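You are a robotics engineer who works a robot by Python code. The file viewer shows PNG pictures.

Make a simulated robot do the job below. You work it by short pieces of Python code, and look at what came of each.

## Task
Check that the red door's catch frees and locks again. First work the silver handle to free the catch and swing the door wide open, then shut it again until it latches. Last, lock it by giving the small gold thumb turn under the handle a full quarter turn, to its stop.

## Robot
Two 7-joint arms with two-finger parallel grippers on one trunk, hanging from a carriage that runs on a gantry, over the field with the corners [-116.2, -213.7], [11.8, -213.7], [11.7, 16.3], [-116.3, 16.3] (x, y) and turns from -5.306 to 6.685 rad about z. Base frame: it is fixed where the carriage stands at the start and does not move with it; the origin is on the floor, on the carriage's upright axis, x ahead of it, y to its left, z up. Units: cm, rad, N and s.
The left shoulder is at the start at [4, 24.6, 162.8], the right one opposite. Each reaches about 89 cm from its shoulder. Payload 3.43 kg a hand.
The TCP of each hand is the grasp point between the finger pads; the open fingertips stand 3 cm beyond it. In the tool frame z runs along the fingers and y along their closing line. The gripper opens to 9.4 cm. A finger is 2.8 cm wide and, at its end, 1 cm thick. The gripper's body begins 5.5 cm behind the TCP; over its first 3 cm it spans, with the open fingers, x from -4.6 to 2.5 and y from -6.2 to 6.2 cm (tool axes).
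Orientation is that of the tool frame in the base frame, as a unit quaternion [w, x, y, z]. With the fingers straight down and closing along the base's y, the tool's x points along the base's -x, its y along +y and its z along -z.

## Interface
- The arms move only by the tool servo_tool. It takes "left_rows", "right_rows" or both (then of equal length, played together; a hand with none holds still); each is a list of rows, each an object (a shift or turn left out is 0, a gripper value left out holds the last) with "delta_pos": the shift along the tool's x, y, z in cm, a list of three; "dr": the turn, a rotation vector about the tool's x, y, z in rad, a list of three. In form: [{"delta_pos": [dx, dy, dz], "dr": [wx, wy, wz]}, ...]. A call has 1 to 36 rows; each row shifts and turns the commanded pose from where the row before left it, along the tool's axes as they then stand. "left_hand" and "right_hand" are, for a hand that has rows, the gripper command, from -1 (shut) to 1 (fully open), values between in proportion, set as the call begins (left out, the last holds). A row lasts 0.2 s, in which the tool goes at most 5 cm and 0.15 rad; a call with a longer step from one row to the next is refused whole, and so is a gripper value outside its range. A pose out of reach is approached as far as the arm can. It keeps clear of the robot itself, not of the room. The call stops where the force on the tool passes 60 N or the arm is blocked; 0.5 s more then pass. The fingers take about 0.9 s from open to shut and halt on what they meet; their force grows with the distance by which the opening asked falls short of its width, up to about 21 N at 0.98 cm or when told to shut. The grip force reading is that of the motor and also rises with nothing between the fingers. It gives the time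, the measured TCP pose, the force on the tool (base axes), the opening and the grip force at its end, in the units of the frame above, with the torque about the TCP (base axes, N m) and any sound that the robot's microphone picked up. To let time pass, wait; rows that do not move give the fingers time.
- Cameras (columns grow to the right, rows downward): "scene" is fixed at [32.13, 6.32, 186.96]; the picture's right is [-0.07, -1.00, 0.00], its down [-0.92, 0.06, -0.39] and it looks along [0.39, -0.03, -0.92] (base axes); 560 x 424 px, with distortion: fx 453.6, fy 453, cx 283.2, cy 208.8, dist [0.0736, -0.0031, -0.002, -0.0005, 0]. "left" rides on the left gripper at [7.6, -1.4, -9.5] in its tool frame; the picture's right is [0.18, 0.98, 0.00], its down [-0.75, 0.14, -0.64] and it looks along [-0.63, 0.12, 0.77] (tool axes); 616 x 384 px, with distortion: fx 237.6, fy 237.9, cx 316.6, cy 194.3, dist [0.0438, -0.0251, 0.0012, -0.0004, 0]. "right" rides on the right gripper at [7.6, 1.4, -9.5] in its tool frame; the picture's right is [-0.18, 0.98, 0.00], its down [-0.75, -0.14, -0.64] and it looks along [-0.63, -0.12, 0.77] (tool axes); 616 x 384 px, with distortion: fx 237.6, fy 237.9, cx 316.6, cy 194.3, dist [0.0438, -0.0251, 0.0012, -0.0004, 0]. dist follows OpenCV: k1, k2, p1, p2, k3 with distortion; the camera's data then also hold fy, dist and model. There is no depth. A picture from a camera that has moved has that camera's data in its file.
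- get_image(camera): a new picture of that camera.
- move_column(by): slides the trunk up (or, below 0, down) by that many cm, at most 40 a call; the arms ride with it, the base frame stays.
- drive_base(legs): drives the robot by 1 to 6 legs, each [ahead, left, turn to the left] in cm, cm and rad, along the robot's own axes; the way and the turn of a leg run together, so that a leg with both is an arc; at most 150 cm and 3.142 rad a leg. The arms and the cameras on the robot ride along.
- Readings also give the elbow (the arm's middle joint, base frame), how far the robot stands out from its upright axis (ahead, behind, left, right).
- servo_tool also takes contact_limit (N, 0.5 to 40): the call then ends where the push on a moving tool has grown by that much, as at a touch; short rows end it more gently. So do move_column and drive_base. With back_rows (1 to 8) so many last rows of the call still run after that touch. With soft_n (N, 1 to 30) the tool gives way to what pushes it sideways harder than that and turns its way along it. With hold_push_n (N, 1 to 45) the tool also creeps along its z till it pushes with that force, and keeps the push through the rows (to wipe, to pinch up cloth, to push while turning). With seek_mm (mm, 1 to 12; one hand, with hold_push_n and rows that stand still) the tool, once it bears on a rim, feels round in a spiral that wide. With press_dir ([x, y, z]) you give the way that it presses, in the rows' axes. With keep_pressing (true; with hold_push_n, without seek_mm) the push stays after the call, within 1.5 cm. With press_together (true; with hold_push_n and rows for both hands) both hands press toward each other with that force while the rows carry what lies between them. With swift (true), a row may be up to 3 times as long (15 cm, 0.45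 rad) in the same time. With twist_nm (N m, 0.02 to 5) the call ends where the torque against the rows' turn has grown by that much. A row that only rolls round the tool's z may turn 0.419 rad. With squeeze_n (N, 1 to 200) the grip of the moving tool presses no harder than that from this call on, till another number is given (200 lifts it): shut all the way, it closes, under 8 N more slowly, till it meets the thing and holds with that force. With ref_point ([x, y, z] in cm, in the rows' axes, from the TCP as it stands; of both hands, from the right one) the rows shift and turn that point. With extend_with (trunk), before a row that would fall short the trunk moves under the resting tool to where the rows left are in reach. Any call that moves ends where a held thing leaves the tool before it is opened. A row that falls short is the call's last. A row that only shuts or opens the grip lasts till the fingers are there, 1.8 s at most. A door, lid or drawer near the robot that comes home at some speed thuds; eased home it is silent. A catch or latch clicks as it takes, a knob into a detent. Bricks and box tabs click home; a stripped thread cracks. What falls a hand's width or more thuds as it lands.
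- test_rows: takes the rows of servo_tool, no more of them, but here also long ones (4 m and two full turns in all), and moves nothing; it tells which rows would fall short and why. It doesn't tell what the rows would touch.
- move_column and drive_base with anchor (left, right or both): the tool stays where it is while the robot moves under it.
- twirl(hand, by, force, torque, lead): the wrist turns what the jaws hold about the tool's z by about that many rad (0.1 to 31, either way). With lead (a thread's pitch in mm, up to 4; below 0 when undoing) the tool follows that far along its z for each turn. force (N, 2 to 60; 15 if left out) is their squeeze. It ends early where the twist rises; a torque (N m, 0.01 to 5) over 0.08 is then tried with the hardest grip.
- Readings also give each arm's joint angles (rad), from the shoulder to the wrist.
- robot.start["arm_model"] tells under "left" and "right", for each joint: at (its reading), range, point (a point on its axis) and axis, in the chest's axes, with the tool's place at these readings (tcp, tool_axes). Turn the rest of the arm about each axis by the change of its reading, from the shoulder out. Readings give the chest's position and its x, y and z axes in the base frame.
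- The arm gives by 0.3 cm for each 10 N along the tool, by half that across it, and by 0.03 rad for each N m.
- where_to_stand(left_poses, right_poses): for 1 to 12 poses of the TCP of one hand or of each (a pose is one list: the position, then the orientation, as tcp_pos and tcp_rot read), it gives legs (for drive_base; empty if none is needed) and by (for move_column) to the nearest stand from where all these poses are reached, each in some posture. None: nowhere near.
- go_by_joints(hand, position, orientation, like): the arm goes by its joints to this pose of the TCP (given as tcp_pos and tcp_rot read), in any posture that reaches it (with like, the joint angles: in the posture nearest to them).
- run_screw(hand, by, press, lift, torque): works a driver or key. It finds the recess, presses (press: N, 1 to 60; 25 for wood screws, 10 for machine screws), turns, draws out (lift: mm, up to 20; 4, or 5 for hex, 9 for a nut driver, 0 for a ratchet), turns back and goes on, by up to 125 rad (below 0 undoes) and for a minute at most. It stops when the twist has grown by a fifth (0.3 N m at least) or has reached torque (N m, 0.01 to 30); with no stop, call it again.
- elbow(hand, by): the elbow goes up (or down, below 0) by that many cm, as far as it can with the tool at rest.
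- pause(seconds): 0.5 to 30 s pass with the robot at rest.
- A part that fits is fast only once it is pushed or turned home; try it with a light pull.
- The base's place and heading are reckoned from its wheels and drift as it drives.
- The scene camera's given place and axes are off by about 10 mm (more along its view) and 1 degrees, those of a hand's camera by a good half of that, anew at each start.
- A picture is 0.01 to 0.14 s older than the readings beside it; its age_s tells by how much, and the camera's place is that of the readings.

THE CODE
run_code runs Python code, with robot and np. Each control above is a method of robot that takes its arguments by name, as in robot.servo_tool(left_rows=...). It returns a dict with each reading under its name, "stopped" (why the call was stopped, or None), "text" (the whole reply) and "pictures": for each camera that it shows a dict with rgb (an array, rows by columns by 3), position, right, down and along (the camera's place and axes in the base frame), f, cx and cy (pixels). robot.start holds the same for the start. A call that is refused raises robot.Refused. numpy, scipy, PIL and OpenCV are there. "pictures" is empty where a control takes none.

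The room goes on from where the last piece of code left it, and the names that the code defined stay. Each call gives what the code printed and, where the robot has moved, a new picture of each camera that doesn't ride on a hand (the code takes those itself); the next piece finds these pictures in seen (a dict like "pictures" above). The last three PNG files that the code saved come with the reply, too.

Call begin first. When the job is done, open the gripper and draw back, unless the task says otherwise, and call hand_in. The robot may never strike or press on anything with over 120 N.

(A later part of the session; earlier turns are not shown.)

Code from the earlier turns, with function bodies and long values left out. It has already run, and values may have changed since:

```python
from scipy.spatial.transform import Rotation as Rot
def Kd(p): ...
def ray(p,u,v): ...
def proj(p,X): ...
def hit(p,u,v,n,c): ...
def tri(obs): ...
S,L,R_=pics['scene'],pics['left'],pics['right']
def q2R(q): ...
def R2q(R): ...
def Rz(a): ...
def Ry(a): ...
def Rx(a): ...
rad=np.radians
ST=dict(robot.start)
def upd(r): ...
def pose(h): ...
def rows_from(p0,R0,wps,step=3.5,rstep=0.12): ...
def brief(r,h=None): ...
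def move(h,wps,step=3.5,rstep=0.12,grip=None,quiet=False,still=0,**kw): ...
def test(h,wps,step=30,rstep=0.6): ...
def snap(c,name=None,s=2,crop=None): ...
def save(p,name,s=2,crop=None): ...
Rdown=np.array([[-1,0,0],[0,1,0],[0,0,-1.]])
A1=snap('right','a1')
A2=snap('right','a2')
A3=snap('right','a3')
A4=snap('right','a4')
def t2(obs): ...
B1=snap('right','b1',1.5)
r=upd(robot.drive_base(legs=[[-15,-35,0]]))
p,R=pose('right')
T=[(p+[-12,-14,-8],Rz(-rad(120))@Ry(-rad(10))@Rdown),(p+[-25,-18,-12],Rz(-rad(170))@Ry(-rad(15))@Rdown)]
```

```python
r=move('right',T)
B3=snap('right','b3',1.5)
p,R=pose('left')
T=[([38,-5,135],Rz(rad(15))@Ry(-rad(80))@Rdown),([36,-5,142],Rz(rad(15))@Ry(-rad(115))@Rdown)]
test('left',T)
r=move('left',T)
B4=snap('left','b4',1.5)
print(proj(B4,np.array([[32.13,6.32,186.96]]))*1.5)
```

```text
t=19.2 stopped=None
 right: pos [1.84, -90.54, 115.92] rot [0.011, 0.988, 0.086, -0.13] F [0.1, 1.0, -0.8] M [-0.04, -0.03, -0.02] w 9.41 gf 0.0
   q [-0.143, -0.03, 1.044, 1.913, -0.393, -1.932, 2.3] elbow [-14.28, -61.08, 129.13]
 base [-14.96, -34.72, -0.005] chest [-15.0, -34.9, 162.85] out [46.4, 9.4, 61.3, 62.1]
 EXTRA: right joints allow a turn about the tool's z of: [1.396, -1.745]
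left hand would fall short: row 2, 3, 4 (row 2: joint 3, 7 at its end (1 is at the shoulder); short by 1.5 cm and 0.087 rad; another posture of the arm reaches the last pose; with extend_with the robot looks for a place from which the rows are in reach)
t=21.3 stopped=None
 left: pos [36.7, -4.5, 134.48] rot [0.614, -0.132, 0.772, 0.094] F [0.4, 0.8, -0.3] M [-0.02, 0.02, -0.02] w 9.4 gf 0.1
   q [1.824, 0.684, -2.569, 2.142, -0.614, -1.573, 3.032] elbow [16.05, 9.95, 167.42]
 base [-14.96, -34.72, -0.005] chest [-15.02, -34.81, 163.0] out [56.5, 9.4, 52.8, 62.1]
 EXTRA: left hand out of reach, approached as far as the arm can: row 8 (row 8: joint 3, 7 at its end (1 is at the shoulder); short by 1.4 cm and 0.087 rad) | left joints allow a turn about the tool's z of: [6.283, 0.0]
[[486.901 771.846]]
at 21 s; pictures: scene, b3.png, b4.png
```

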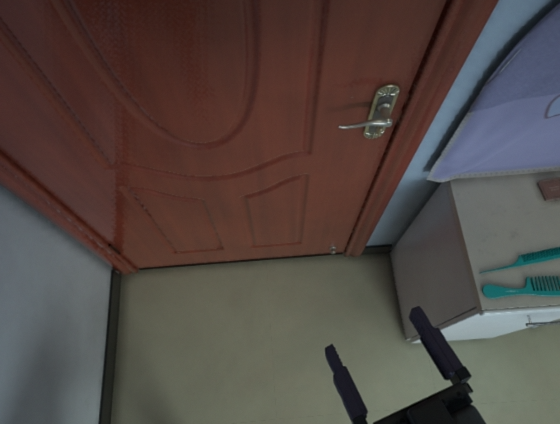

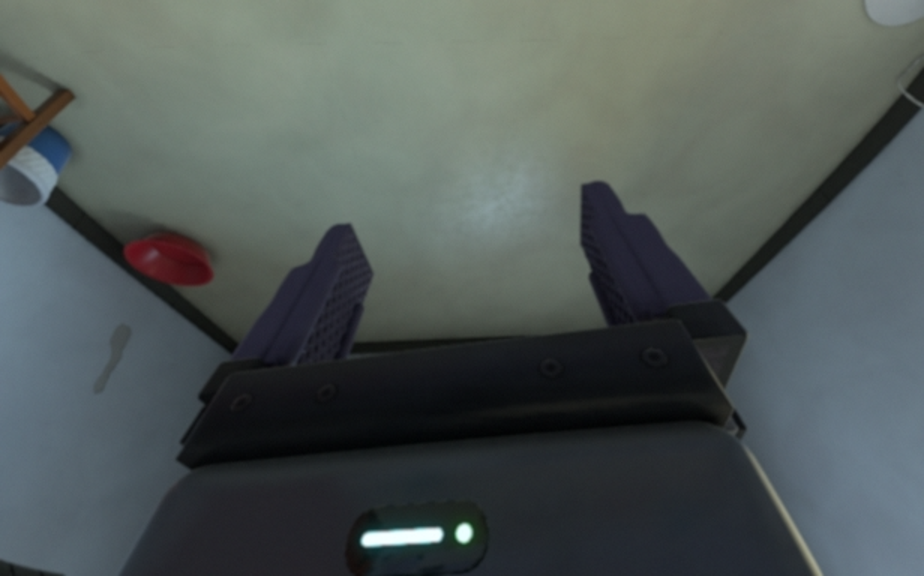

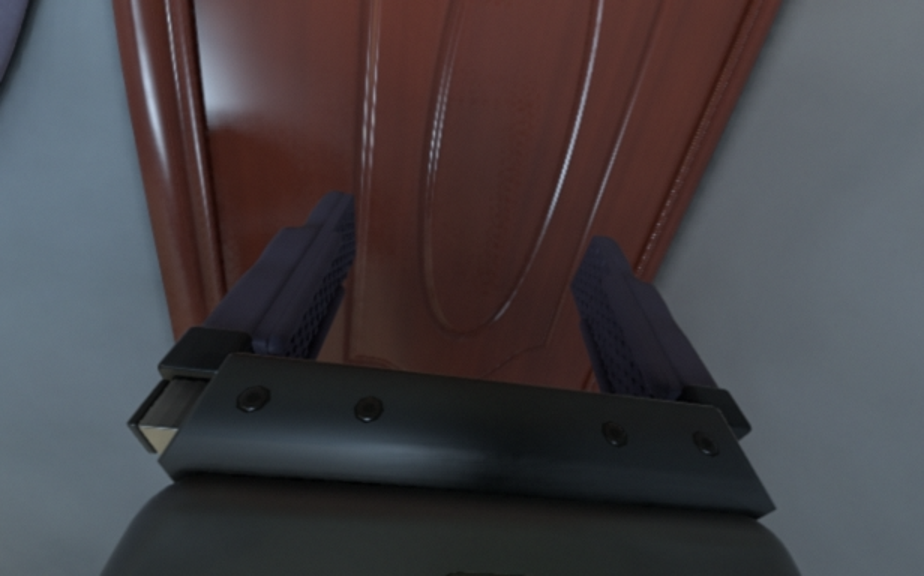

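```python
for n,(u,v) in dict(leg=(70,95),bucket=(60,150),basin=(165,240),wall=(230,350),wall2=(55,200),fan=(890,10)).items():
    print(n,hit(B3,u/1.5,v/1.5,[0,0,1],0))
print('fan',hit(B1,247/1.5,130/1.5,[0,0,1],0))
AM=robot.start['arm_model']
def fk(h,q):
    m=AM[h];Rr=np.eye(3);t=np.zeros(3);pts=[]
    for i in range(7):
        pt=np.array(m['point'][i]);ax=np.array(m['axis'][i]);ax=ax/np.linalg.norm(ax)
        pts.append(Rr@pt+t)
        Ri=Rot.from_rotvec(ax*(q[i]-m['at'][i])).as_matrix()
        t=t+Rr@(pt-Ri@pt);Rr=Rr@Ri
    return Rr@np.array(m['tcp'])+t,Rr@np.array(m['tool_axes']).T,np.array(pts)
for h in('left','right'):
    p,R,pts=fk(h,ST[h+'_joint angles']);C=np.array(ST['chest axes']).T;c=np.array(ST['chest position'])
    print(C@p+c,pose(h)[0],Rot.from_matrix((C@R).T@pose(h)[1]).magnitude(),C@pts[3]+c)
from scipy.optimize import least_squares
def ik(h,p,R,chest,hd,q0,w=0.3):
    C=Rz(hd);pl=C.T@(np.array(p)-chest);Rl=C.T@R
    rg=np.array(AM[h]['range']);mid=rg.mean(1);half=(rg[:,1]-rg[:,0])/2
    def f(q):
        a,b,_=fk(h,q)
        return np.r_[(a-pl)*3,Rot.from_matrix(b.T@Rl).as_rotvec()*100,w*((q-mid)/half)**3]
    s=least_squares(f,np.clip(q0,rg[:,0]+.01,rg[:,1]-.01),bounds=(rg[:,0],rg[:,1]))
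    a,b,pts=fk(h,s.x)
    return s.x,float(np.linalg.norm(s.fun[:6])),pts@C.T+chest,float(np.min(np.minimum(s.x-rg[:,0],rg[:,1]-s.x)))
HINGE=np.array([87.5,63.5,0.]);AX=np.array([83.2,-18.2,107.])
def Rgrip(phi,cam=+1):
    R=np.array([[0,cam,0],[0,0,cam],[1,0,0.]]).T
    return Rz(phi)@R
print(np.linalg.det(Rgrip(0)))
def hpose(th,al,phi,cam=+1,s=6.0):
    p=AX+Rx(-al)@np.array([0,s,0]);R=Rx(-al)@Rgrip(phi,cam)
    return HINGE+Rz(-th)@(p-HINGE),Rz(-th)@R
for cam in(1,-1):
  q=np.array([.3,.3,0,1.4,0,0,-1.57*cam])
  for th,al,phi,b in[(0,0,25,(8,-45)),(0,40,25,(8,-45)),(10,40,25,(8,-45)),(15,0,25,(8,-45)),(15,0,25,(-8,-40)),(30,0,25,(-8,-40)),(30,0,25,(-28,-30)),(45,0,25,(-28,-30)),(45,0,25,(-42,-15)),(60,0,25,(-42,-15)),(60,0,45,(-52,0)),(70,0,45,(-52,0)),(80,0,65,(-55,3))]:
    p,R=hpose(rad(th),rad(al),rad(phi),cam)
    q,e,pts,mg=ik('left',p,R,np.array([b[0],b[1],135.]),0,q)
    print(cam,th,al,phi,b,'q',q.round(2),'e %.2f mg %.2f'%(e,mg),'tcp',p.round(0),'elb',pts[3].round(0),'wr',pts[5].round(0))
```

```text
leg [-43.752  33.203   0.   ]
bucket [-62.529  53.262   0.   ]
basin [-109.484   47.785   -0.   ]
wall [-219.216   79.089    0.   ]
wall2 [-84.294  75.034   0.   ]
fan [ -25.311 -219.597    0.   ]
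fan [ -11.808 -217.864    0.   ]
[ 36.587  -4.517 134.409] [ 36.7   -4.5  134.48] 0.0026637246184172923 [ 16.089   9.916 167.304]
[  1.821 -90.531 115.79 ] [  2.09 -90.5  115.72] 0.002179543822938119 [-14.35  -61.178 129.188]
1.0
1 0 0 25 (8, -45) q [ 0.62  0.33 -0.75  1.12  0.82 -0.42 -1.06] e 0.00 mg 0.65 tcp [ 83. -12. 107.] elb [ 33. -11. 110.] wr [ 66. -20. 107.]
1 0 40 25 (8, -45) q [ 0.69  0.49 -0.91  1.22  0.5  -0.72 -0.11] e 0.00 mg 0.89 tcp [ 83. -14. 103.] elb [ 33.  -7. 112.] wr [ 66. -20. 108.]
1 10 40 25 (8, -45) q [ 0.23  0.76 -0.64  1.79  0.46 -0.68 -0.2 ] e 0.00 mg 0.72 tcp [ 70. -12. 103.] elb [ 20.   2. 110.] wr [ 52. -15. 108.]
1 15 0 25 (8, -45) q [-0.08  0.73 -0.42  1.94  0.65 -0.35 -1.05] e 0.00 mg 0.58 tcp [ 64.  -9. 107.] elb [ 13.   1. 109.] wr [ 45. -12. 107.]
1 15 0 25 (-8, -40) q [ 0.47  0.53 -0.7   1.41  0.58 -0.36 -0.97] e 0.00 mg 0.89 tcp [ 64.  -9. 107.] elb [ 12.  -0. 109.] wr [ 45. -12. 107.]
1 30 0 25 (-8, -40) q [-0.01  1.21 -0.7   1.9   0.69 -0.17 -0.57] e 0.00 mg 0.62 tcp [ 46.   0. 107.] elb [ -2.  16. 121.] wr [ 27.   2. 107.]
1 30 0 25 (-28, -30) q [ 0.55  0.62 -0.76  1.33  0.32 -0.16 -0.76] e 0.00 mg 1.02 tcp [ 46.   0. 107.] elb [ -7.  13. 112.] wr [ 27.   2. 107.]
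1 45 0 25 (-28, -30) q [ 0.21  1.21 -0.75  1.61  0.43  0.22 -0.38] e 0.00 mg 0.91 tcp [ 31.  13. 107.] elb [-19.  26. 122.] wr [ 13.  20. 107.]
1 45 0 25 (-42, -15) q [ 0.55  0.67 -0.71  1.32  0.08  0.07 -0.72] e 0.00 mg 1.07 tcp [ 31.  13. 107.] elb [-21.  29. 113.] wr [ 13.  20. 107.]
1 60 0 25 (-42, -15) q [ 0.35  1.09 -0.64  1.32  0.06  0.64 -0.47] e 0.00 mg 1.20 tcp [ 20.  29. 107.] elb [-30.  39. 120.] wr [  4.  40. 107.]
1 60 0 45 (-52, 0) q [ 0.5   0.69 -0.7   1.39  0.16 -0.02 -0.73] e 0.00 mg 1.09 tcp [ 20.  29. 107.] elb [-33.  45. 112.] wr [  1.  34. 107.]
1 70 0 45 (-52, 0) q [ 0.4   0.94 -0.58  1.32  0.02  0.39 -0.58] e 0.00 mg 1.19 tcp [ 15.  42. 107.] elb [-37.  51. 116.] wr [ -2.  50. 107.]
1 80 0 65 (-55, 3) q [ 0.4   0.98 -0.56  1.17  0.09  0.4  -0.51] e 0.00 mg 1.14 tcp [ 12.  55. 107.] elb [-41.  55. 117.] wr [ -6.  60. 107.]
-1 0 0 25 (8, -45) q [ 0.53  0.18 -0.42  1.15  0.7  -0.25  1.83] e 0.00 mg 0.58 tcp [ 83. -12. 107.] elb [ 32. -16. 108.] wr [ 66. -20. 107.]
-1 0 40 25 (8, -45) q [ 0.48  0.04 -0.13  1.23  0.43 -0.44  2.25] e 0.00 mg 0.44 tcp [ 83. -14. 103.] elb [ 30. -20. 106.] wr [ 66. -20. 108.]
-1 10 40 25 (8, -45) q [ 0.04  0.11  0.04  1.8   0.1  -0.56  2.3 ] e 0.00 mg 0.51 tcp [ 70. -12. 103.] elb [ 16. -17. 101.] wr [ 52. -15. 108.]
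-1 15 0 25 (8, -45) q [-0.18  0.37 -0.06  1.96  0.3  -0.27  1.86] e 0.00 mg 0.56 tcp [ 64.  -9. 107.] elb [  9.  -8. 103.] wr [ 45. -12. 107.]
-1 15 0 25 (-8, -40) q [ 0.33  0.26 -0.27  1.43  0.35 -0.23  1.84] e 0.00 mg 0.67 tcp [ 64.  -9. 107.] elb [ 10.  -7. 105.] wr [ 45. -12. 107.]
-1 30 0 25 (-8, -40) q [-0.2   0.26  0.38  1.92 -0.41 -0.1   1.95] e 0.00 mg 0.60 tcp [ 46.   0. 107.] elb [ -8.  -6. 103.] wr [ 27.   2. 107.]
-1 30 0 25 (-28, -30) q [ 0.37  0.25 -0.09  1.35 -0.09 -0.11  1.85] e 0.00 mg 0.65 tcp [ 46.   0. 107.] elb [ -9.   3. 105.] wr [ 27.   2. 107.]
-1 45 0 25 (-28, -30) q [ 0.03  0.44  0.42  1.57 -0.75  0.12  1.99] e 0.00 mg 0.72 tcp [ 31.  13. 107.] elb [-20.  10. 105.] wr [ 13.  20. 107.]
-1 45 0 25 (-42, -15) q [ 0.4   0.26  0.03  1.29 -0.47 -0.02  1.84] e 0.00 mg 0.67 tcp [ 31.  13. 107.] elb [-22.  19. 106.] wr [ 13.  20. 107.]
-1 60 0 25 (-42, -15) q [ 0.25  0.73  0.11  1.22 -0.81  0.49  2.04] e 0.00 mg 0.65 tcp [ 20.  29. 107.] elb [-29.  32. 111.] wr [  4.  40. 107.]
-1 60 0 45 (-52, 0) q [ 0.33  0.26  0.03  1.38 -0.37 -0.06  1.85] e 0.00 mg 0.66 tcp [ 20.  29. 107.] elb [-34.  33. 105.] wr [  1.  34. 107.]
-1 70 0 45 (-52, 0) q [ 0.32  0.5   0.22  1.23 -0.77  0.2   1.93] e 0.00 mg 0.69 tcp [ 15.  42. 107.] elb [-36.  42. 108.] wr [ -2.  50. 107.]
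-1 80 0 65 (-55, 3) q [ 0.38  0.54  0.35  1.07 -0.77  0.19  1.85] e 0.00 mg 0.69 tcp [ 12.  55. 107.] elb [-38.  46. 110.] wr [ -6.  60. 107.]
at 21 s; pictures: none, as the robot has not moved
```

```python
def gojoints(h,q):
    p,R,pts=fk(h,q);C=np.array(ST['chest axes']).T;c=np.array(ST['chest position'])
    r=upd(robot.go_by_joints(hand=h,position=[float(x) for x in C@p+c],orientation=R2q(C@R),like=[float(x) for x in q]));brief(r,h);return r
qL=[-0.1,0.1,0.0,1.9,0,-1.3,0];qR=[-0.45,0.1,0,2.0,0,-1.3,0]
for h,q in(('left',qL),('right',qR)):
    p,R,pts=fk(h,q);print(p,R[:,2],pts[3])
gojoints('left',qL)
gojoints('right',qR)
r=upd(robot.drive_base(legs=[[0,-10,0],[0,0,1.6]]));brief(r)
C1=snap('left','c1',1.5);C2=snap('right','c2',1.5)
```

```text
[ 48.738  28.699 -45.335] [ 0.48   0.082 -0.873] [  3.744  27.997 -33.858]
[ 32.906 -28.234 -53.989] [ 0.249 -0.076 -0.965] [ -7.84  -28.002 -31.714]
t=26.6 stopped=None
 left: pos [33.61, -6.18, 117.61] rot [0.248, 0.018, 0.967, 0.047] F [-0.2, 0.0, -0.2] M [0.01, 0.01, -0.02] w 9.4 gf 0.1
   q [-0.103, 0.108, 0.002, 1.909, -0.031, -1.304, 0.035] elbow [-11.29, -6.3, 128.82]
 base [-14.95, -34.72, -0.005] chest [-14.76, -34.82, 162.81] out [51.3, 9.4, 34.9, 62.1]
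t=29.8 stopped=None
 right: pos [18.19, -63.04, 108.94] rot [0.125, -0.027, 0.991, -0.043] F [-0.3, 0.2, 0.1] M [0.0, 0.01, -0.01] w 9.41 gf 0.0
   q [-0.447, 0.115, -0.003, 1.998, -0.028, -1.3, 0.038] elbow [-22.77, -62.93, 131.05]
 base [-14.95, -34.72, -0.005] chest [-14.75, -34.82, 162.86] out [51.3, 13.9, 34.9, 34.5]
t=34.7 stopped=None
 left: pos [-44.77, 3.04, 117.67] rot [0.141, -0.681, 0.688, 0.21] F [-1.0, 0.7, 0.3] M [0.03, -0.01, 0.02] w 9.4 gf 0.1
   q [-0.105, 0.108, 0.002, 1.909, -0.031, -1.302, 0.035] elbow [-43.16, -41.81, 129.03]
 right: pos [12.51, -11.07, 108.87] rot [-0.118, 0.728, -0.673, -0.059] F [0.5, 0.3, 0.3] M [-0.01, -0.02, -0.02] w 9.41 gf 0.1
   q [-0.447, 0.115, -0.003, 1.998, -0.028, -1.3, 0.04] elbow [13.86, -51.8, 131.35]
 base [-14.97, -44.97, 1.599] chest [-15.04, -44.86, 162.75] out [51.3, 13.9, 35.0, 34.5]
at 35 s; pictures: scene, c1.png, c2.png
```

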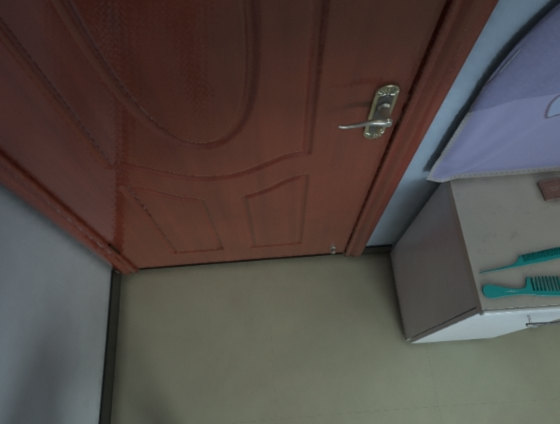

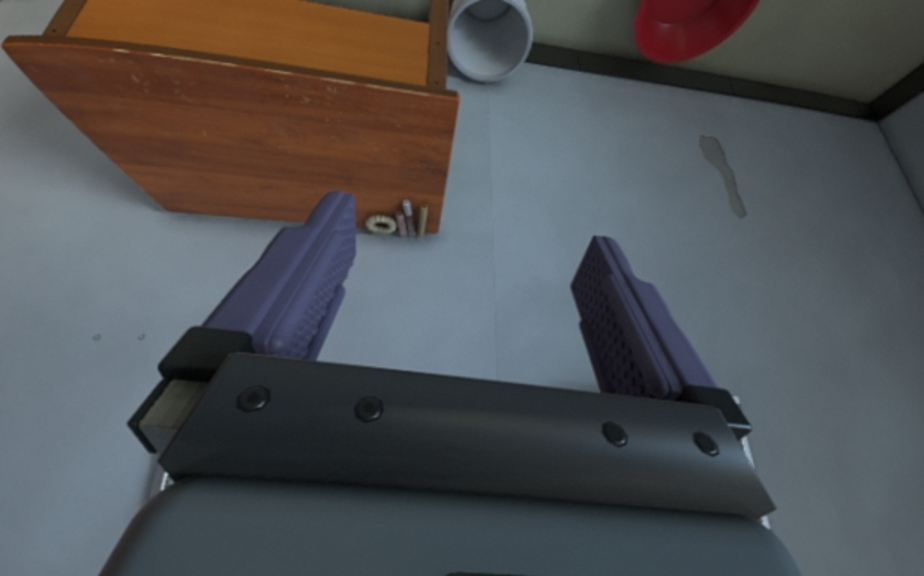

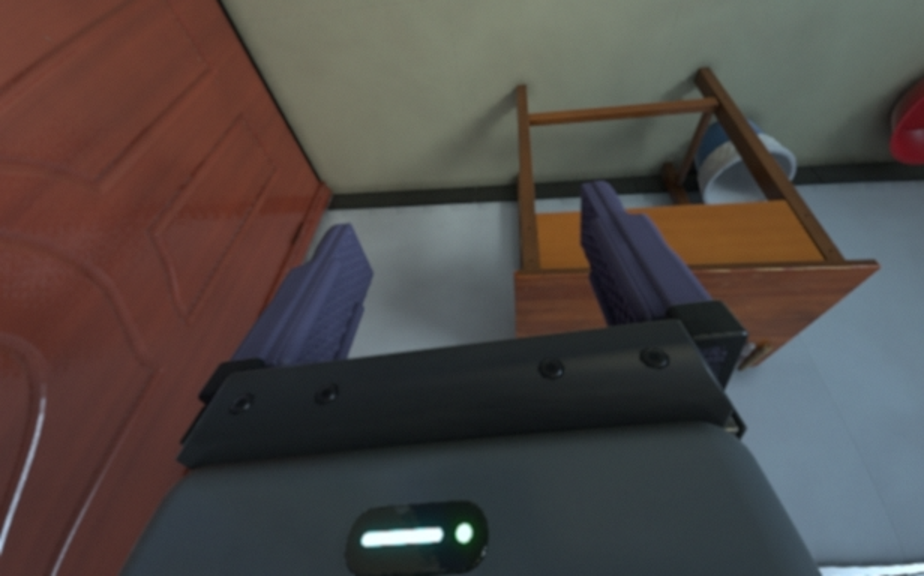

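```python
def t15(obs): return tri([(p,(u-.25)/1.5,(v-.25)/1.5) for p,u,v in obs])
print('front corner near door',t15([(C1,4,43),(C2,515,273)]))
a,e=t15([(C1,459,96),(C2,878,265)]);print('front corner far',a,e)
print('back corner far',hit(C1,439/1.5,233/1.5,[0,0,1],a[2]),'back corner near',hit(C1,165/1.5,210/1.5,[0,0,1],a[2]))
print('leg',hit(C2,521/1.5,86/1.5,[0,0,1],0),hit(C2,703/1.5,69/1.5,[0,0,1],0))
print('wall',hit(C2,400/1.5,192/1.5,[0,0,1],0),hit(C2,620/1.5,178/1.5,[0,0,1],0))
print('hinge',hit(C2,297/1.5,237/1.5,[1,0,0],87.3), hit(R_,1080/2,124/2,[1,0,0],87.3),hit(L,752/2,276/2,[1,0,0],87.3))
print(tri([(C2,297/1.5,237/1.5),(R_,1080/2,124/2),(L,752/2,276/2)]))
save(seen['scene'],'s',6,(60,200,200,320))
```

```text
front corner near door (array([11.724, 31.629, 75.214]), [0.45, 0.45])
front corner far [-47.803  32.251  74.941] [0.17, 0.17]
back corner far [-48.227  73.28   74.941] back corner near [13.591 73.298 74.941]
leg [ 8.461 34.096 -0.   ] [-43.766  34.588   0.   ]
wall [57.857 70.724  0.   ] [-28.41   71.041   0.   ]
hinge [87.3   62.826 30.917] [87.3   61.185 31.615] [87.3   62.045 30.425]
(array([87.142, 61.948, 31.149]), [0.54, 0.49, 0.2])
at 35 s; pictures: s.png
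```

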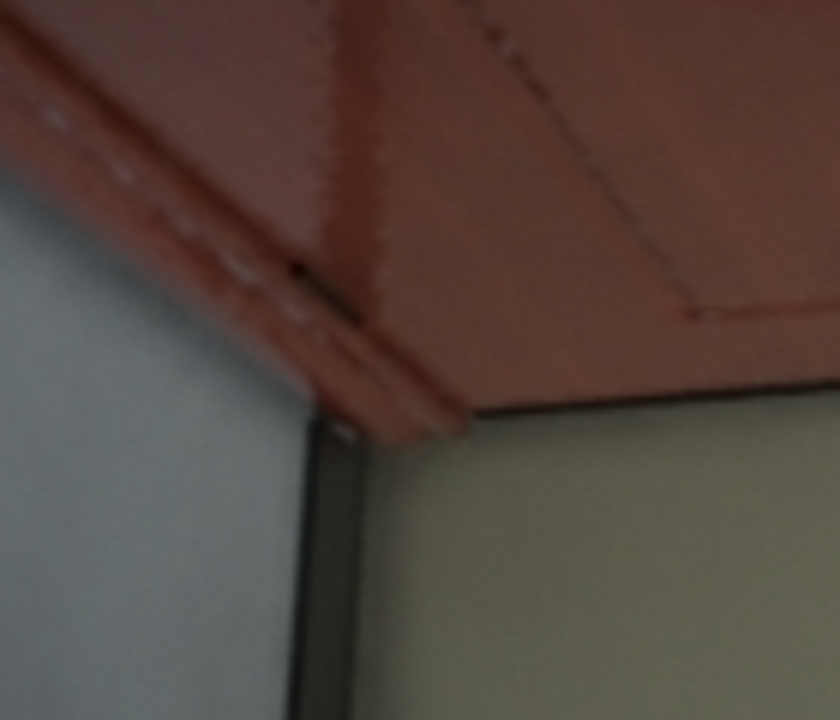

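```python
HINGE=np.array([87.2,62.0,0.]);DESK=np.array([11.7,31.6,75.1])
r=upd(robot.drive_base(legs=[[0,0,-1.6]]))
qR=[-0.55,0.12,0,2.3,0,-0.9,0]
p,R,pts=fk('right',qR);print(p,R[:,2],pts[3])
gojoints('right',qR)
gojoints('left',[0.0,0.3,-0.3,1.9,0.4,-0.4,-1.2])
r=upd(robot.move_column(by=-27));brief(r)
q=np.array([.3,.3,0,1.4,0,0,-1.57])
for th,al,phi,b in[(0,0,15,(6,-42)),(0,45,15,(6,-42)),(10,45,15,(6,-42)),(15,0,15,(6,-42)),(15,0,15,(-12,-38)),(32,0,15,(-12,-38)),(32,0,15,(-30,-28)),(48,0,15,(-30,-28)),(48,0,15,(-44,-10)),(65,0,15,(-44,-10))]:
    p,R=hpose(rad(th),rad(al),rad(phi),1)
    q,e,pts,mg=ik('left',p,R,np.array([b[0],b[1],135.9]),0,q)
    print(th,al,phi,b,'q',q.round(2),'e %.2f mg %.2f'%(e,mg),'tcp',p.round(0),'elb',pts[3].round(0),'wr',pts[5].round(0))
```

```text
[ 39.388 -26.459 -39.602] [ 0.752 -0.02  -0.659] [-10.909 -28.675 -30.311]
t=40.2 stopped=None
 right: pos [24.22, -71.43, 123.18] rot [0.411, -0.047, 0.91, -0.037] F [0.4, 0.3, 0.3] M [0.01, 0.0, 0.02] w 9.41 gf 0.1
   q [-0.555, 0.12, -0.003, 2.3, 0.014, -0.897, -0.009] elbow [-26.12, -73.39, 132.75]
 base [-14.91, -45.09, -0.006] chest [-14.91, -44.81, 162.91] out [51.3, 17.6, 34.9, 34.2]
t=42.3 stopped=None
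 left: pos [44.97, -19.05, 135.0] rot [0.507, 0.439, 0.584, 0.458] F [-0.2, 0.0, -0.5] M [0.0, 0.01, 0.02] w 9.4 gf 0.1
   q [0.005, 0.318, -0.314, 1.901, 0.412, -0.401, -1.19] elbow [-7.5, -10.42, 130.32]
 base [-14.91, -45.09, -0.006] chest [-14.91, -44.81, 162.87] out [63.2, 17.6, 41.4, 34.1]
t=46.2 stopped=None
 left: pos [45.06, -18.99, 108.1] rot [0.508, 0.438, 0.585, 0.456] F [-0.1, -0.2, 0.2] M [0.04, 0.03, -0.02] w 9.4 gf 0.1
   q [-0.002, 0.305, -0.3, 1.901, 0.4, -0.398, -1.197] elbow [-7.97, -10.65, 103.41]
 right: pos [24.3, -71.42, 96.27] rot [0.411, -0.047, 0.91, -0.037] F [-0.2, 0.2, -0.1] M [0.0, 0.0, -0.01] w 9.41 gf 0.0
   q [-0.555, 0.12, -0.005, 2.3, 0.017, -0.895, -0.012] elbow [-25.95, -73.54, 105.63]
 base [-14.91, -45.09, -0.006] chest [-14.88, -44.8, 135.99] out [63.2, 17.6, 41.0, 34.1]
0 0 15 (6, -42) q [ 0.69  0.39 -0.89  1.08  0.67 -0.38 -0.87] e 0.00 mg 0.79 tcp [ 83. -12. 107.] elb [ 32.  -7. 112.] wr [ 65. -17. 107.]
0 45 15 (6, -42) q [ 0.72  0.44 -0.96  1.1   0.47 -0.49  0.05] e 0.00 mg 0.84 tcp [ 83. -14. 103.] elb [ 32.  -5. 113.] wr [ 65. -17. 106.]
10 45 15 (6, -42) q [ 0.28  0.72 -0.69  1.68  0.41 -0.45 -0.07] e 0.00 mg 0.84 tcp [ 70. -12. 103.] elb [ 20.   3. 111.] wr [ 51. -12. 106.]
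15 0 15 (6, -42) q [ 0.06  0.85 -0.6   1.86  0.58 -0.28 -0.87] e 0.00 mg 0.65 tcp [ 64.  -9. 107.] elb [ 14.   7. 112.] wr [ 45.  -9. 107.]
15 0 15 (-12, -38) q [ 0.63  0.54 -0.83  1.21  0.41 -0.2  -0.77] e 0.00 mg 0.94 tcp [ 64.  -9. 107.] elb [ 11.   2. 113.] wr [ 45.  -9. 107.]
32 0 15 (-12, -38) q [ 0.14  1.2  -0.77  1.75  0.52  0.07 -0.46] e 0.00 mg 0.76 tcp [ 44.   1. 107.] elb [ -4.  17. 122.] wr [ 26.   7. 107.]
32 0 15 (-30, -28) q [ 0.59  0.64 -0.73  1.24  0.13  0.08 -0.72] e 0.00 mg 1.04 tcp [ 44.   1. 107.] elb [ -8.  15. 114.] wr [ 26.   7. 107.]
48 0 15 (-30, -28) q [ 0.28  1.16 -0.73  1.43  0.25  0.56 -0.39] e 0.00 mg 1.09 tcp [ 29.  15. 107.] elb [-19.  27. 122.] wr [ 13.  26. 107.]
48 0 15 (-44, -10) q [ 0.64  0.64 -0.73  1.17 -0.1   0.32 -0.74] e 0.00 mg 1.04 tcp [ 29.  15. 107.] elb [-21.  33. 114.] wr [ 13.  26. 107.]
65 0 15 (-44, -10) q [ 0.61  0.98 -0.71  0.98 -0.42  1.01 -0.79] e 0.00 mg 0.94 tcp [ 18.  34. 107.] elb [-26.  42. 120.] wr [  6.  49. 107.]
at 46 s; pictures: scene
```

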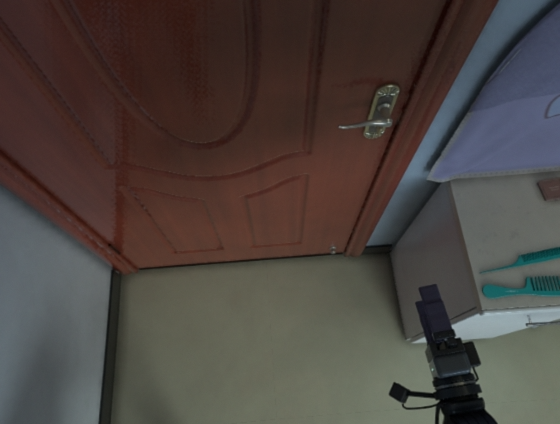

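```python
p,R=pose('right');move('right',[(p+[-7,0,2],R)])
r=upd(robot.drive_base(legs=[[21,4,0]]));brief(r)
PHI=rad(15)
pg,Rg=hpose(0,0,PHI)
move('left',[(pg-Rg[:,2]*14+[0,0,-3],Rg)]);D1=snap('left','d1')
move('left',[(pg-Rg[:,2]*9+[0,-6,2],Rg)]);D2=snap('left','d2')
move('left',[(pg-Rg[:,2]*7,Rg)]);D3=snap('left','d3')
```

```text
t=47.3 stopped=None
 right: pos [17.28, -71.6, 98.19] rot [0.411, -0.047, 0.91, -0.037] F [0.5, 0.5, 0.0] M [-0.03, -0.01, 0.02] w 9.41 gf 0.1
   q [-0.812, 0.124, 0.01, 2.475, 0.037, -0.815, -0.021] elbow [-33.02, -73.56, 110.35]
 base [-14.91, -45.09, -0.006] chest [-14.87, -44.79, 135.99] out [63.2, 25.2, 41.0, 34.3]
 EXTRA: right joints allow a turn about the tool's z of: [1.92, -3.142]
t=49.2 stopped=None
 left: pos [66.16, -15.15, 107.9] rot [0.509, 0.439, 0.584, 0.456] F [0.5, 0.1, 0.0] M [0.02, -0.02, -0.02] w 9.4 gf 0.1
   q [-0.002, 0.305, -0.3, 1.901, 0.4, -0.396, -1.197] elbow [13.32, -7.03, 103.31]
 right: pos [38.11, -67.63, 98.11] rot [0.411, -0.045, 0.91, -0.036] F [0.0, -1.2, -0.1] M [-0.01, 0.03, 0.01] w 9.41 gf 0.1
   q [-0.81, 0.122, 0.009, 2.473, 0.038, -0.817, -0.023] elbow [-12.61, -69.77, 110.35]
 base [6.13, -40.89, -0.001] chest [6.03, -40.97, 136.01] out [63.2, 25.1, 41.0, 34.3]
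t=50.3 stopped=None
 left: pos [69.52, -16.06, 104.08] rot [0.43, 0.431, 0.56, 0.562] F [-0.2, 0.9, 0.1] M [0.02, 0.01, 0.03] w 9.4 gf 0.0
   q [0.127, 0.173, -0.405, 1.614, 0.653, -0.201, -1.464] elbow [17.31, -11.95, 103.31]
 base [6.17, -40.89, -0.001] chest [6.03, -40.96, 136.01] out [66.5, 25.2, 36.2, 34.2]
 EXTRA: left joints allow a turn about the tool's z of: [1.92, -1.745]
t=51.3 stopped=None
 left: pos [74.59, -20.55, 109.01] rot [0.43, 0.431, 0.561, 0.561] F [0.5, 0.4, 0.3] M [-0.03, 0.02, 0.01] w 9.4 gf 0.1
   q [0.302, 0.065, -0.436, 1.52, 0.686, -0.271, -1.555] elbow [22.92, -15.3, 104.41]
 base [6.17, -40.88, -0.001] chest [6.03, -40.96, 136.01] out [71.6, 25.2, 32.3, 34.3]
 EXTRA: left joints allow a turn about the tool's z of: [4.887, -1.047]
t=52.3 stopped=None
 left: pos [76.21, -13.78, 107.02] rot [0.43, 0.431, 0.561, 0.56] F [-0.6, 0.7, -0.2] M [0.04, 0.02, 0.01] w 9.4 gf 0.1
   q [0.311, 0.168, -0.351, 1.449, 0.555, -0.239, -1.415] elbow [23.53, -12.13, 104.84]
 base [6.17, -40.88, -0.001] chest [6.04, -40.96, 136.01] out [73.3, 25.2, 36.1, 34.3]
 EXTRA: left joints allow a turn about the tool's z of: [3.316, -1.571]
at 52 s; pictures: scene, d1.png, d2.png, d3.png
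```

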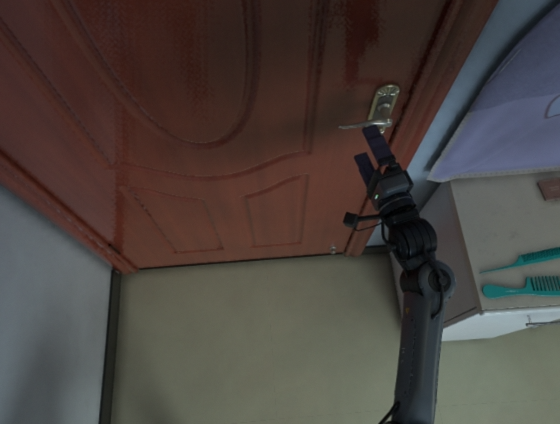

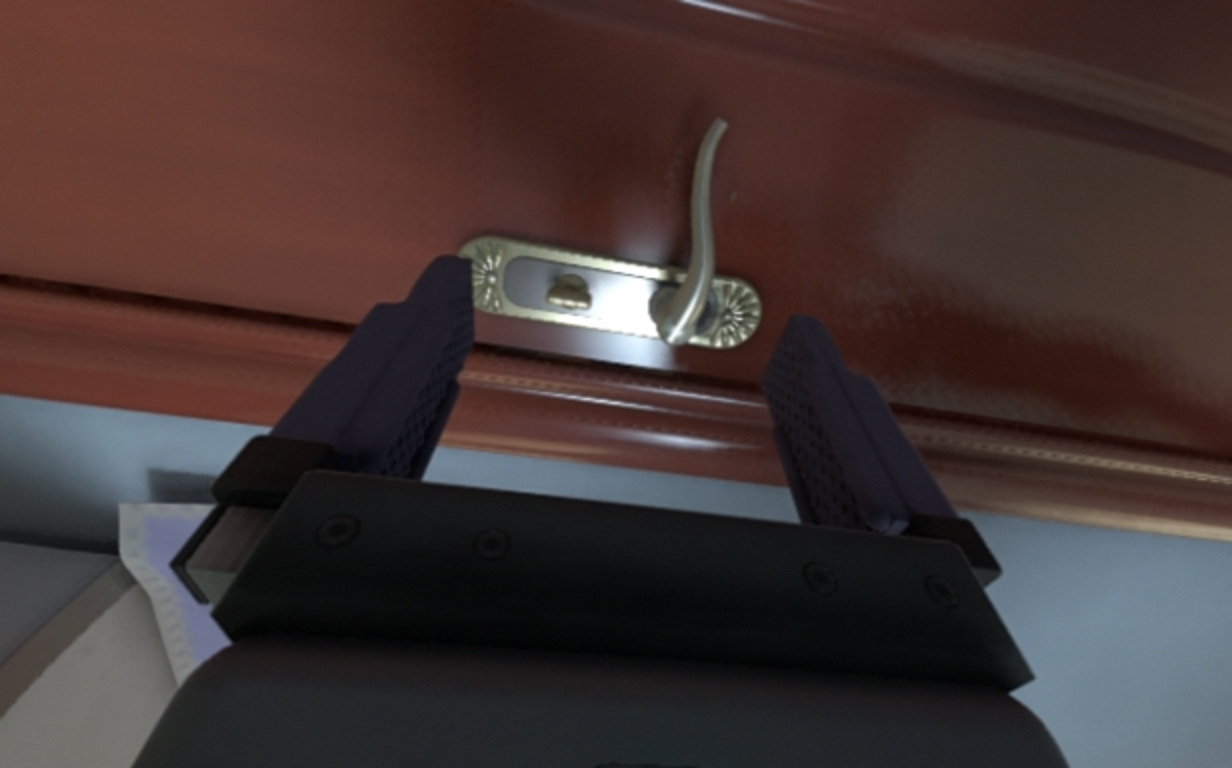

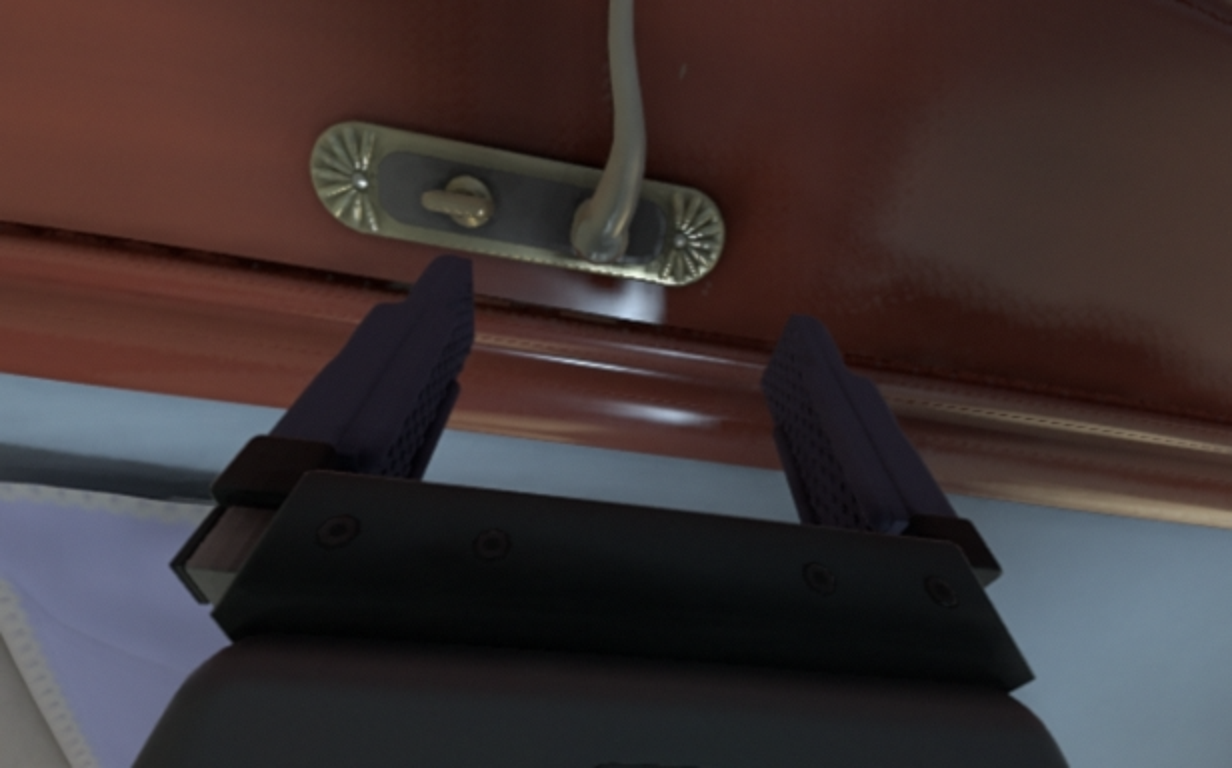

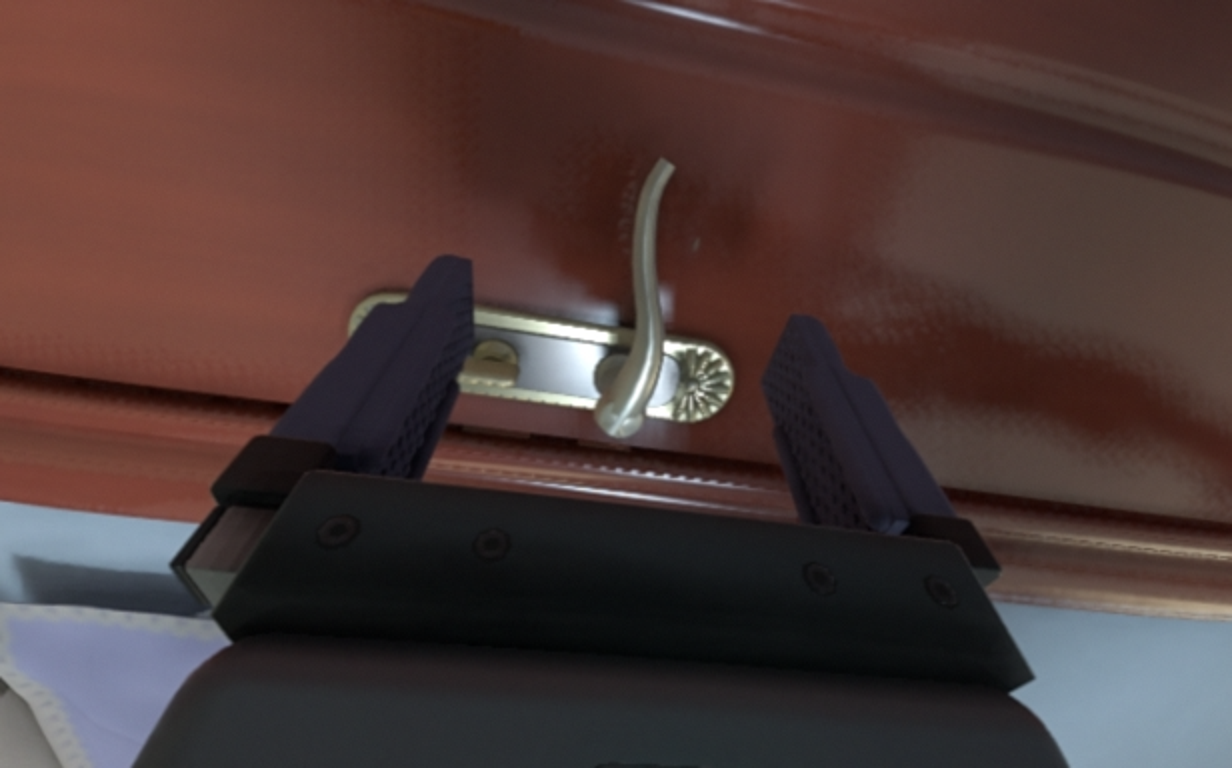

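```python
print('screw low',t2([(D1,493,277),(D2,361,182)]))
print('screw up',t2([(D1,729,314),(D2,681,241),(D3,697,384)]))
print('tip',t2([(D1,722,120),(D3,669,161)]))
print('hub',t2([(D1,677,329),(D2,602,240),(D3,620,414)]))
print('mark',t2([(D1,734,196),(D2,683,71),(D3,696,244)]))
print('mark R',t2([(A1,750,428),(A3,681,417),(A4,679,433)]))
print('thumb',t2([(D1,569,300),(D2,446,204)]))
p,R=pose('left')
tips=np.array([p+R@np.array([a,b,3]) for a in(-1.4,0,1.4) for b in(-4.7,4.7)])
print(proj(D3,tips)*2)
for u,v in[(669,161),(650,200),(644,250),(647,300),(649,340),(640,380),(620,414)]:
    print(hit(D3,u/2,v/2,[1,0,0],83.2))
```

```text
screw low (array([ 87.153, -18.287,  96.712]), [0.06, 0.06])
screw up (array([ 87.339, -18.239, 111.426]), [0.09, 0.14, 0.14])
tip (array([ 82.637,  -8.472, 107.363]), [0.09, 0.09])
hub (array([ 83.058, -18.352, 107.486]), [0.02, 0.03, 0.03])
mark (array([ 87.849, -11.496, 109.963]), [0.08, 0.05, 0.04])
mark R (array([ 87.976, -11.58 , 109.531]), [0.13, 0.08, 0.12])
thumb (array([ 83.708, -18.041, 101.414]), [0.13, 0.13])
[[479.198 333.473]
 [767.697 377.571]
 [478.221 293.536]
 [784.039 343.336]
 [477.022 248.016]
 [802.544 304.703]]
[ 83.2    -8.533 107.51 ]
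[ 83.2    -9.851 107.11 ]
[ 83.2   -11.558 107.224]
[ 83.2   -13.369 107.692]
[ 83.2   -14.951 108.084]
[ 83.2   -16.734 108.053]
[ 83.2   -18.442 107.501]
at 52 s; pictures: none, as the robot has not moved
```

```python
AX=np.array([83.2,-18.25,107.3])
G_off=np.array([0.1,6.3,0.0]);G_R=Rx(-rad(10))@Rgrip(PHI)
def gp(th,al):
    p=AX+Rx(-al)@G_off;R=Rx(-al)@G_R
    return HINGE+Rz(-th)@(p-HINGE),Rz(-th)@R
pg,Rg=gp(0,0)
move('left',[(pg-Rg[:,2]*6,Rg)],grip=0.0,still=2,quiet=True)
move('left',[(pg,Rg)],step=1.0,contact_limit=6)
E1=snap('left','e1')
```

```text
t=56.1 stopped=None
 left: pos [83.22, -11.87, 107.29] rot [0.466, 0.388, 0.61, 0.51] F [-0.1, 0.0, -0.2] M [0.01, -0.01, 0.01] w 4.69 gf 0.1
   q [0.511, 0.11, -0.265, 1.164, 0.438, -0.202, -1.225] elbow [29.31, -13.46, 108.08]
 base [6.17, -40.88, -0.001] chest [6.03, -40.97, 136.01] out [80.3, 25.2, 36.2, 34.3]
 EXTRA: left joints allow a turn about the tool's z of: [4.014, -1.92]
at 56 s; pictures: scene, e1.png
```

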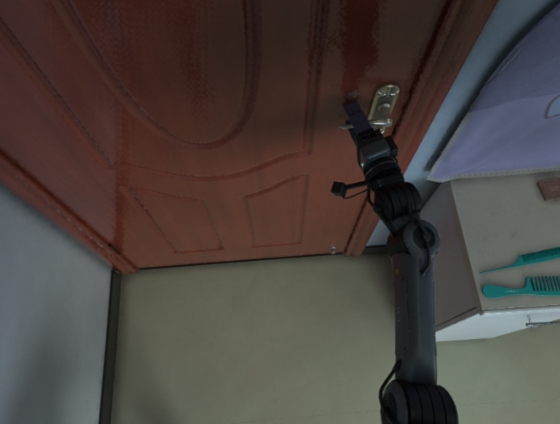

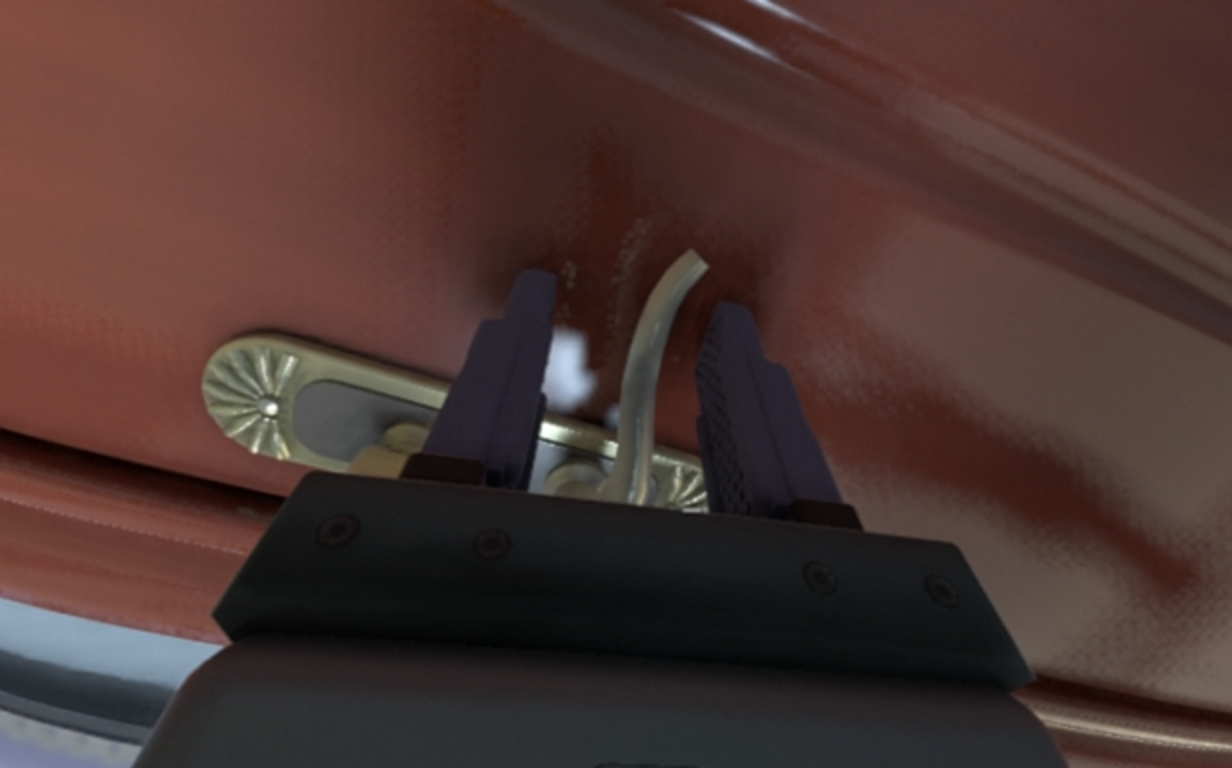

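```python
AX=np.array([83.2,-18.25,107.4]);G_off=np.array([0.1,6.3,0.2])
pg,Rg=gp(0,0)
move('left',[(pg,Rg)],quiet=True)
r=upd(robot.servo_tool(left_rows=[{'delta_pos':[0,0,0]}]*6,left_hand=-1));brief(r,'left')
def extra(r):
    known=('clock','left_','right_','trunk travel','robot x','stands out','chest ','left joints allow','right joints allow')
    return ' | '.join(l for l in r['text'].split('\n') if not l.startswith(known))
def torq_ax(th=0):
    p,R=pose('left');F=np.array(ST['left_force']);M=np.array(ST['left_moment'])
    a=HINGE+Rz(-th)@(AX-HINGE)
    return (M+np.cross((p-a)/100,F))@(Rz(-th)@[1,0,0])
for al in(5,10,15,20,25):
    r=move('left',[gp(0,rad(al))],rstep=0.05,quiet=True,still=2)
    print(al,ST['left_tcp_pos'],ST['left_force'],ST['left_moment'],ST['left_grip_width'],'tq %.2f'%torq_ax(),r['stopped'],extra(r))
    if r['stopped'] or np.linalg.norm(ST['left_force'])>25:break
E2=snap('left','e2')
```

```text
t=58.6 stopped=None
 left: pos [83.37, -12.11, 107.57] rot [0.47, 0.389, 0.608, 0.507] F [0.1, 0.0, 2.5] M [-0.43, 0.04, -0.05] w 1.57 gf 20.5
   q [0.513, 0.113, -0.264, 1.173, 0.426, -0.209, -1.222] elbow [29.51, -13.57, 108.07]
 base [6.17, -40.88, -0.001] chest [6.05, -40.96, 136.01] out [80.4, 25.2, 36.2, 34.3]
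 EXTRA: left joints allow a turn about the tool's z of: [4.014, -1.92]
5 [83.38, -12.1, 107.52] [-3.0, -2.6, 10.7] [-0.33, 0.14, -0.03] 1.42 tq 0.33 None 
10 [83.28, -12.09, 106.89] [-2.6, -3.9, 15.7] [-0.53, 0.08, 0.04] 1.43 tq 0.42 None 
15 [83.34, -12.17, 106.11] [-4.8, -6.2, 18.3] [-0.51, 0.01, -0.06] 1.53 tq 0.52 None 
20 [83.32, -12.32, 105.62] [-4.8, -6.6, 19.8] [-0.46, 0.06, -0.04] 1.52 tq 0.60 None 
25 [83.36, -12.49, 105.18] [-4.1, -7.1, 22.9] [-0.48, 0.07, 0.02] 1.53 tq 0.68 None
at 63 s; pictures: scene, e2.png
```

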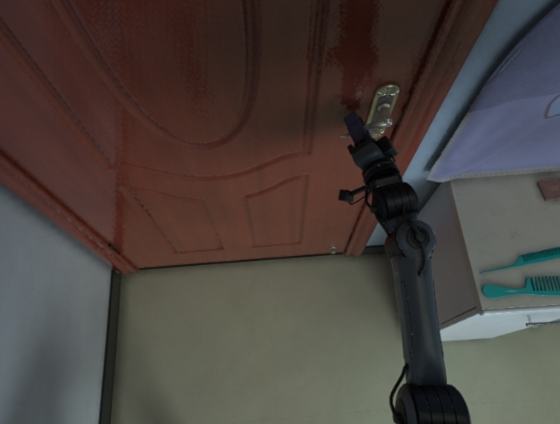

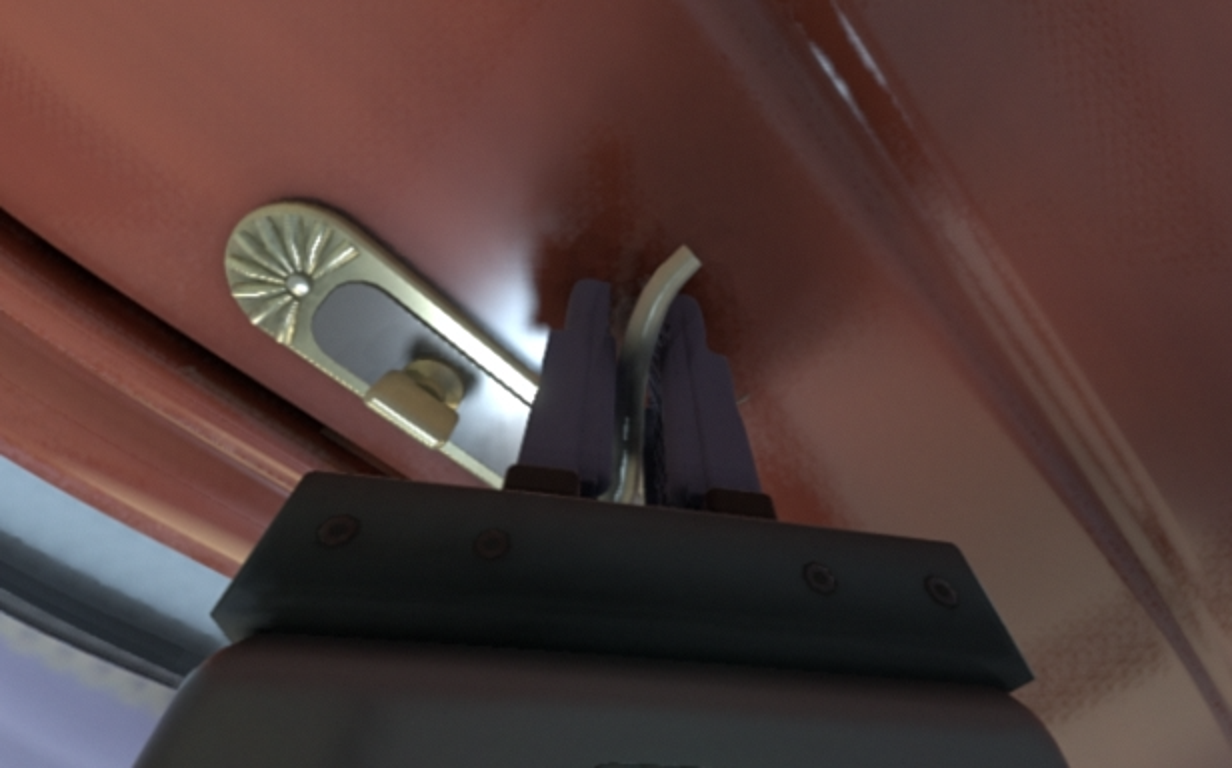

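```python
last=torq_ax()
for al in(29,33,37,41,45,49):
    r=move('left',[gp(0,rad(al))],rstep=0.04,quiet=True,still=2)
    tq=torq_ax()
    print(al,ST['left_tcp_pos'],ST['left_force'],ST['left_moment'],ST['left_grip_width'],'tq %.2f'%tq,r['stopped'],extra(r))
    if r['stopped'] or tq-last>0.17 or np.linalg.norm(ST['left_force'])>40:break
    last=tq
AL=al
E3=snap('left','e3')
```

```text
29 [83.37, -12.11, 104.14] [-1.8, -0.8, 17.3] [-0.28, 0.18, 0.03] 1.41 tq 0.76 None 
33 [83.26, -12.42, 103.81] [0.5, 5.5, 12.1] [-0.18, 0.08, -0.05] 1.4 tq 0.72 None 
37 [83.25, -12.5, 103.53] [-1.0, 11.0, 8.8] [-0.14, 0.0, -0.06] 1.38 tq 0.79 None 
41 [83.26, -12.8, 103.23] [1.0, 20.3, 5.4] [-0.29, 0.05, -0.12] 1.38 tq 0.85 None 
45 [83.13, -13.22, 102.94] [1.3, 27.0, 2.0] [-0.33, 0.05, -0.15] 1.38 tq 0.97 None heard: thud
49 [83.44, -13.28, 103.2] [0.5, 34.4, 7.6] [0.33, 0.09, -0.16] 1.43 tq 2.15 None
at 69 s; pictures: scene, e3.png
```

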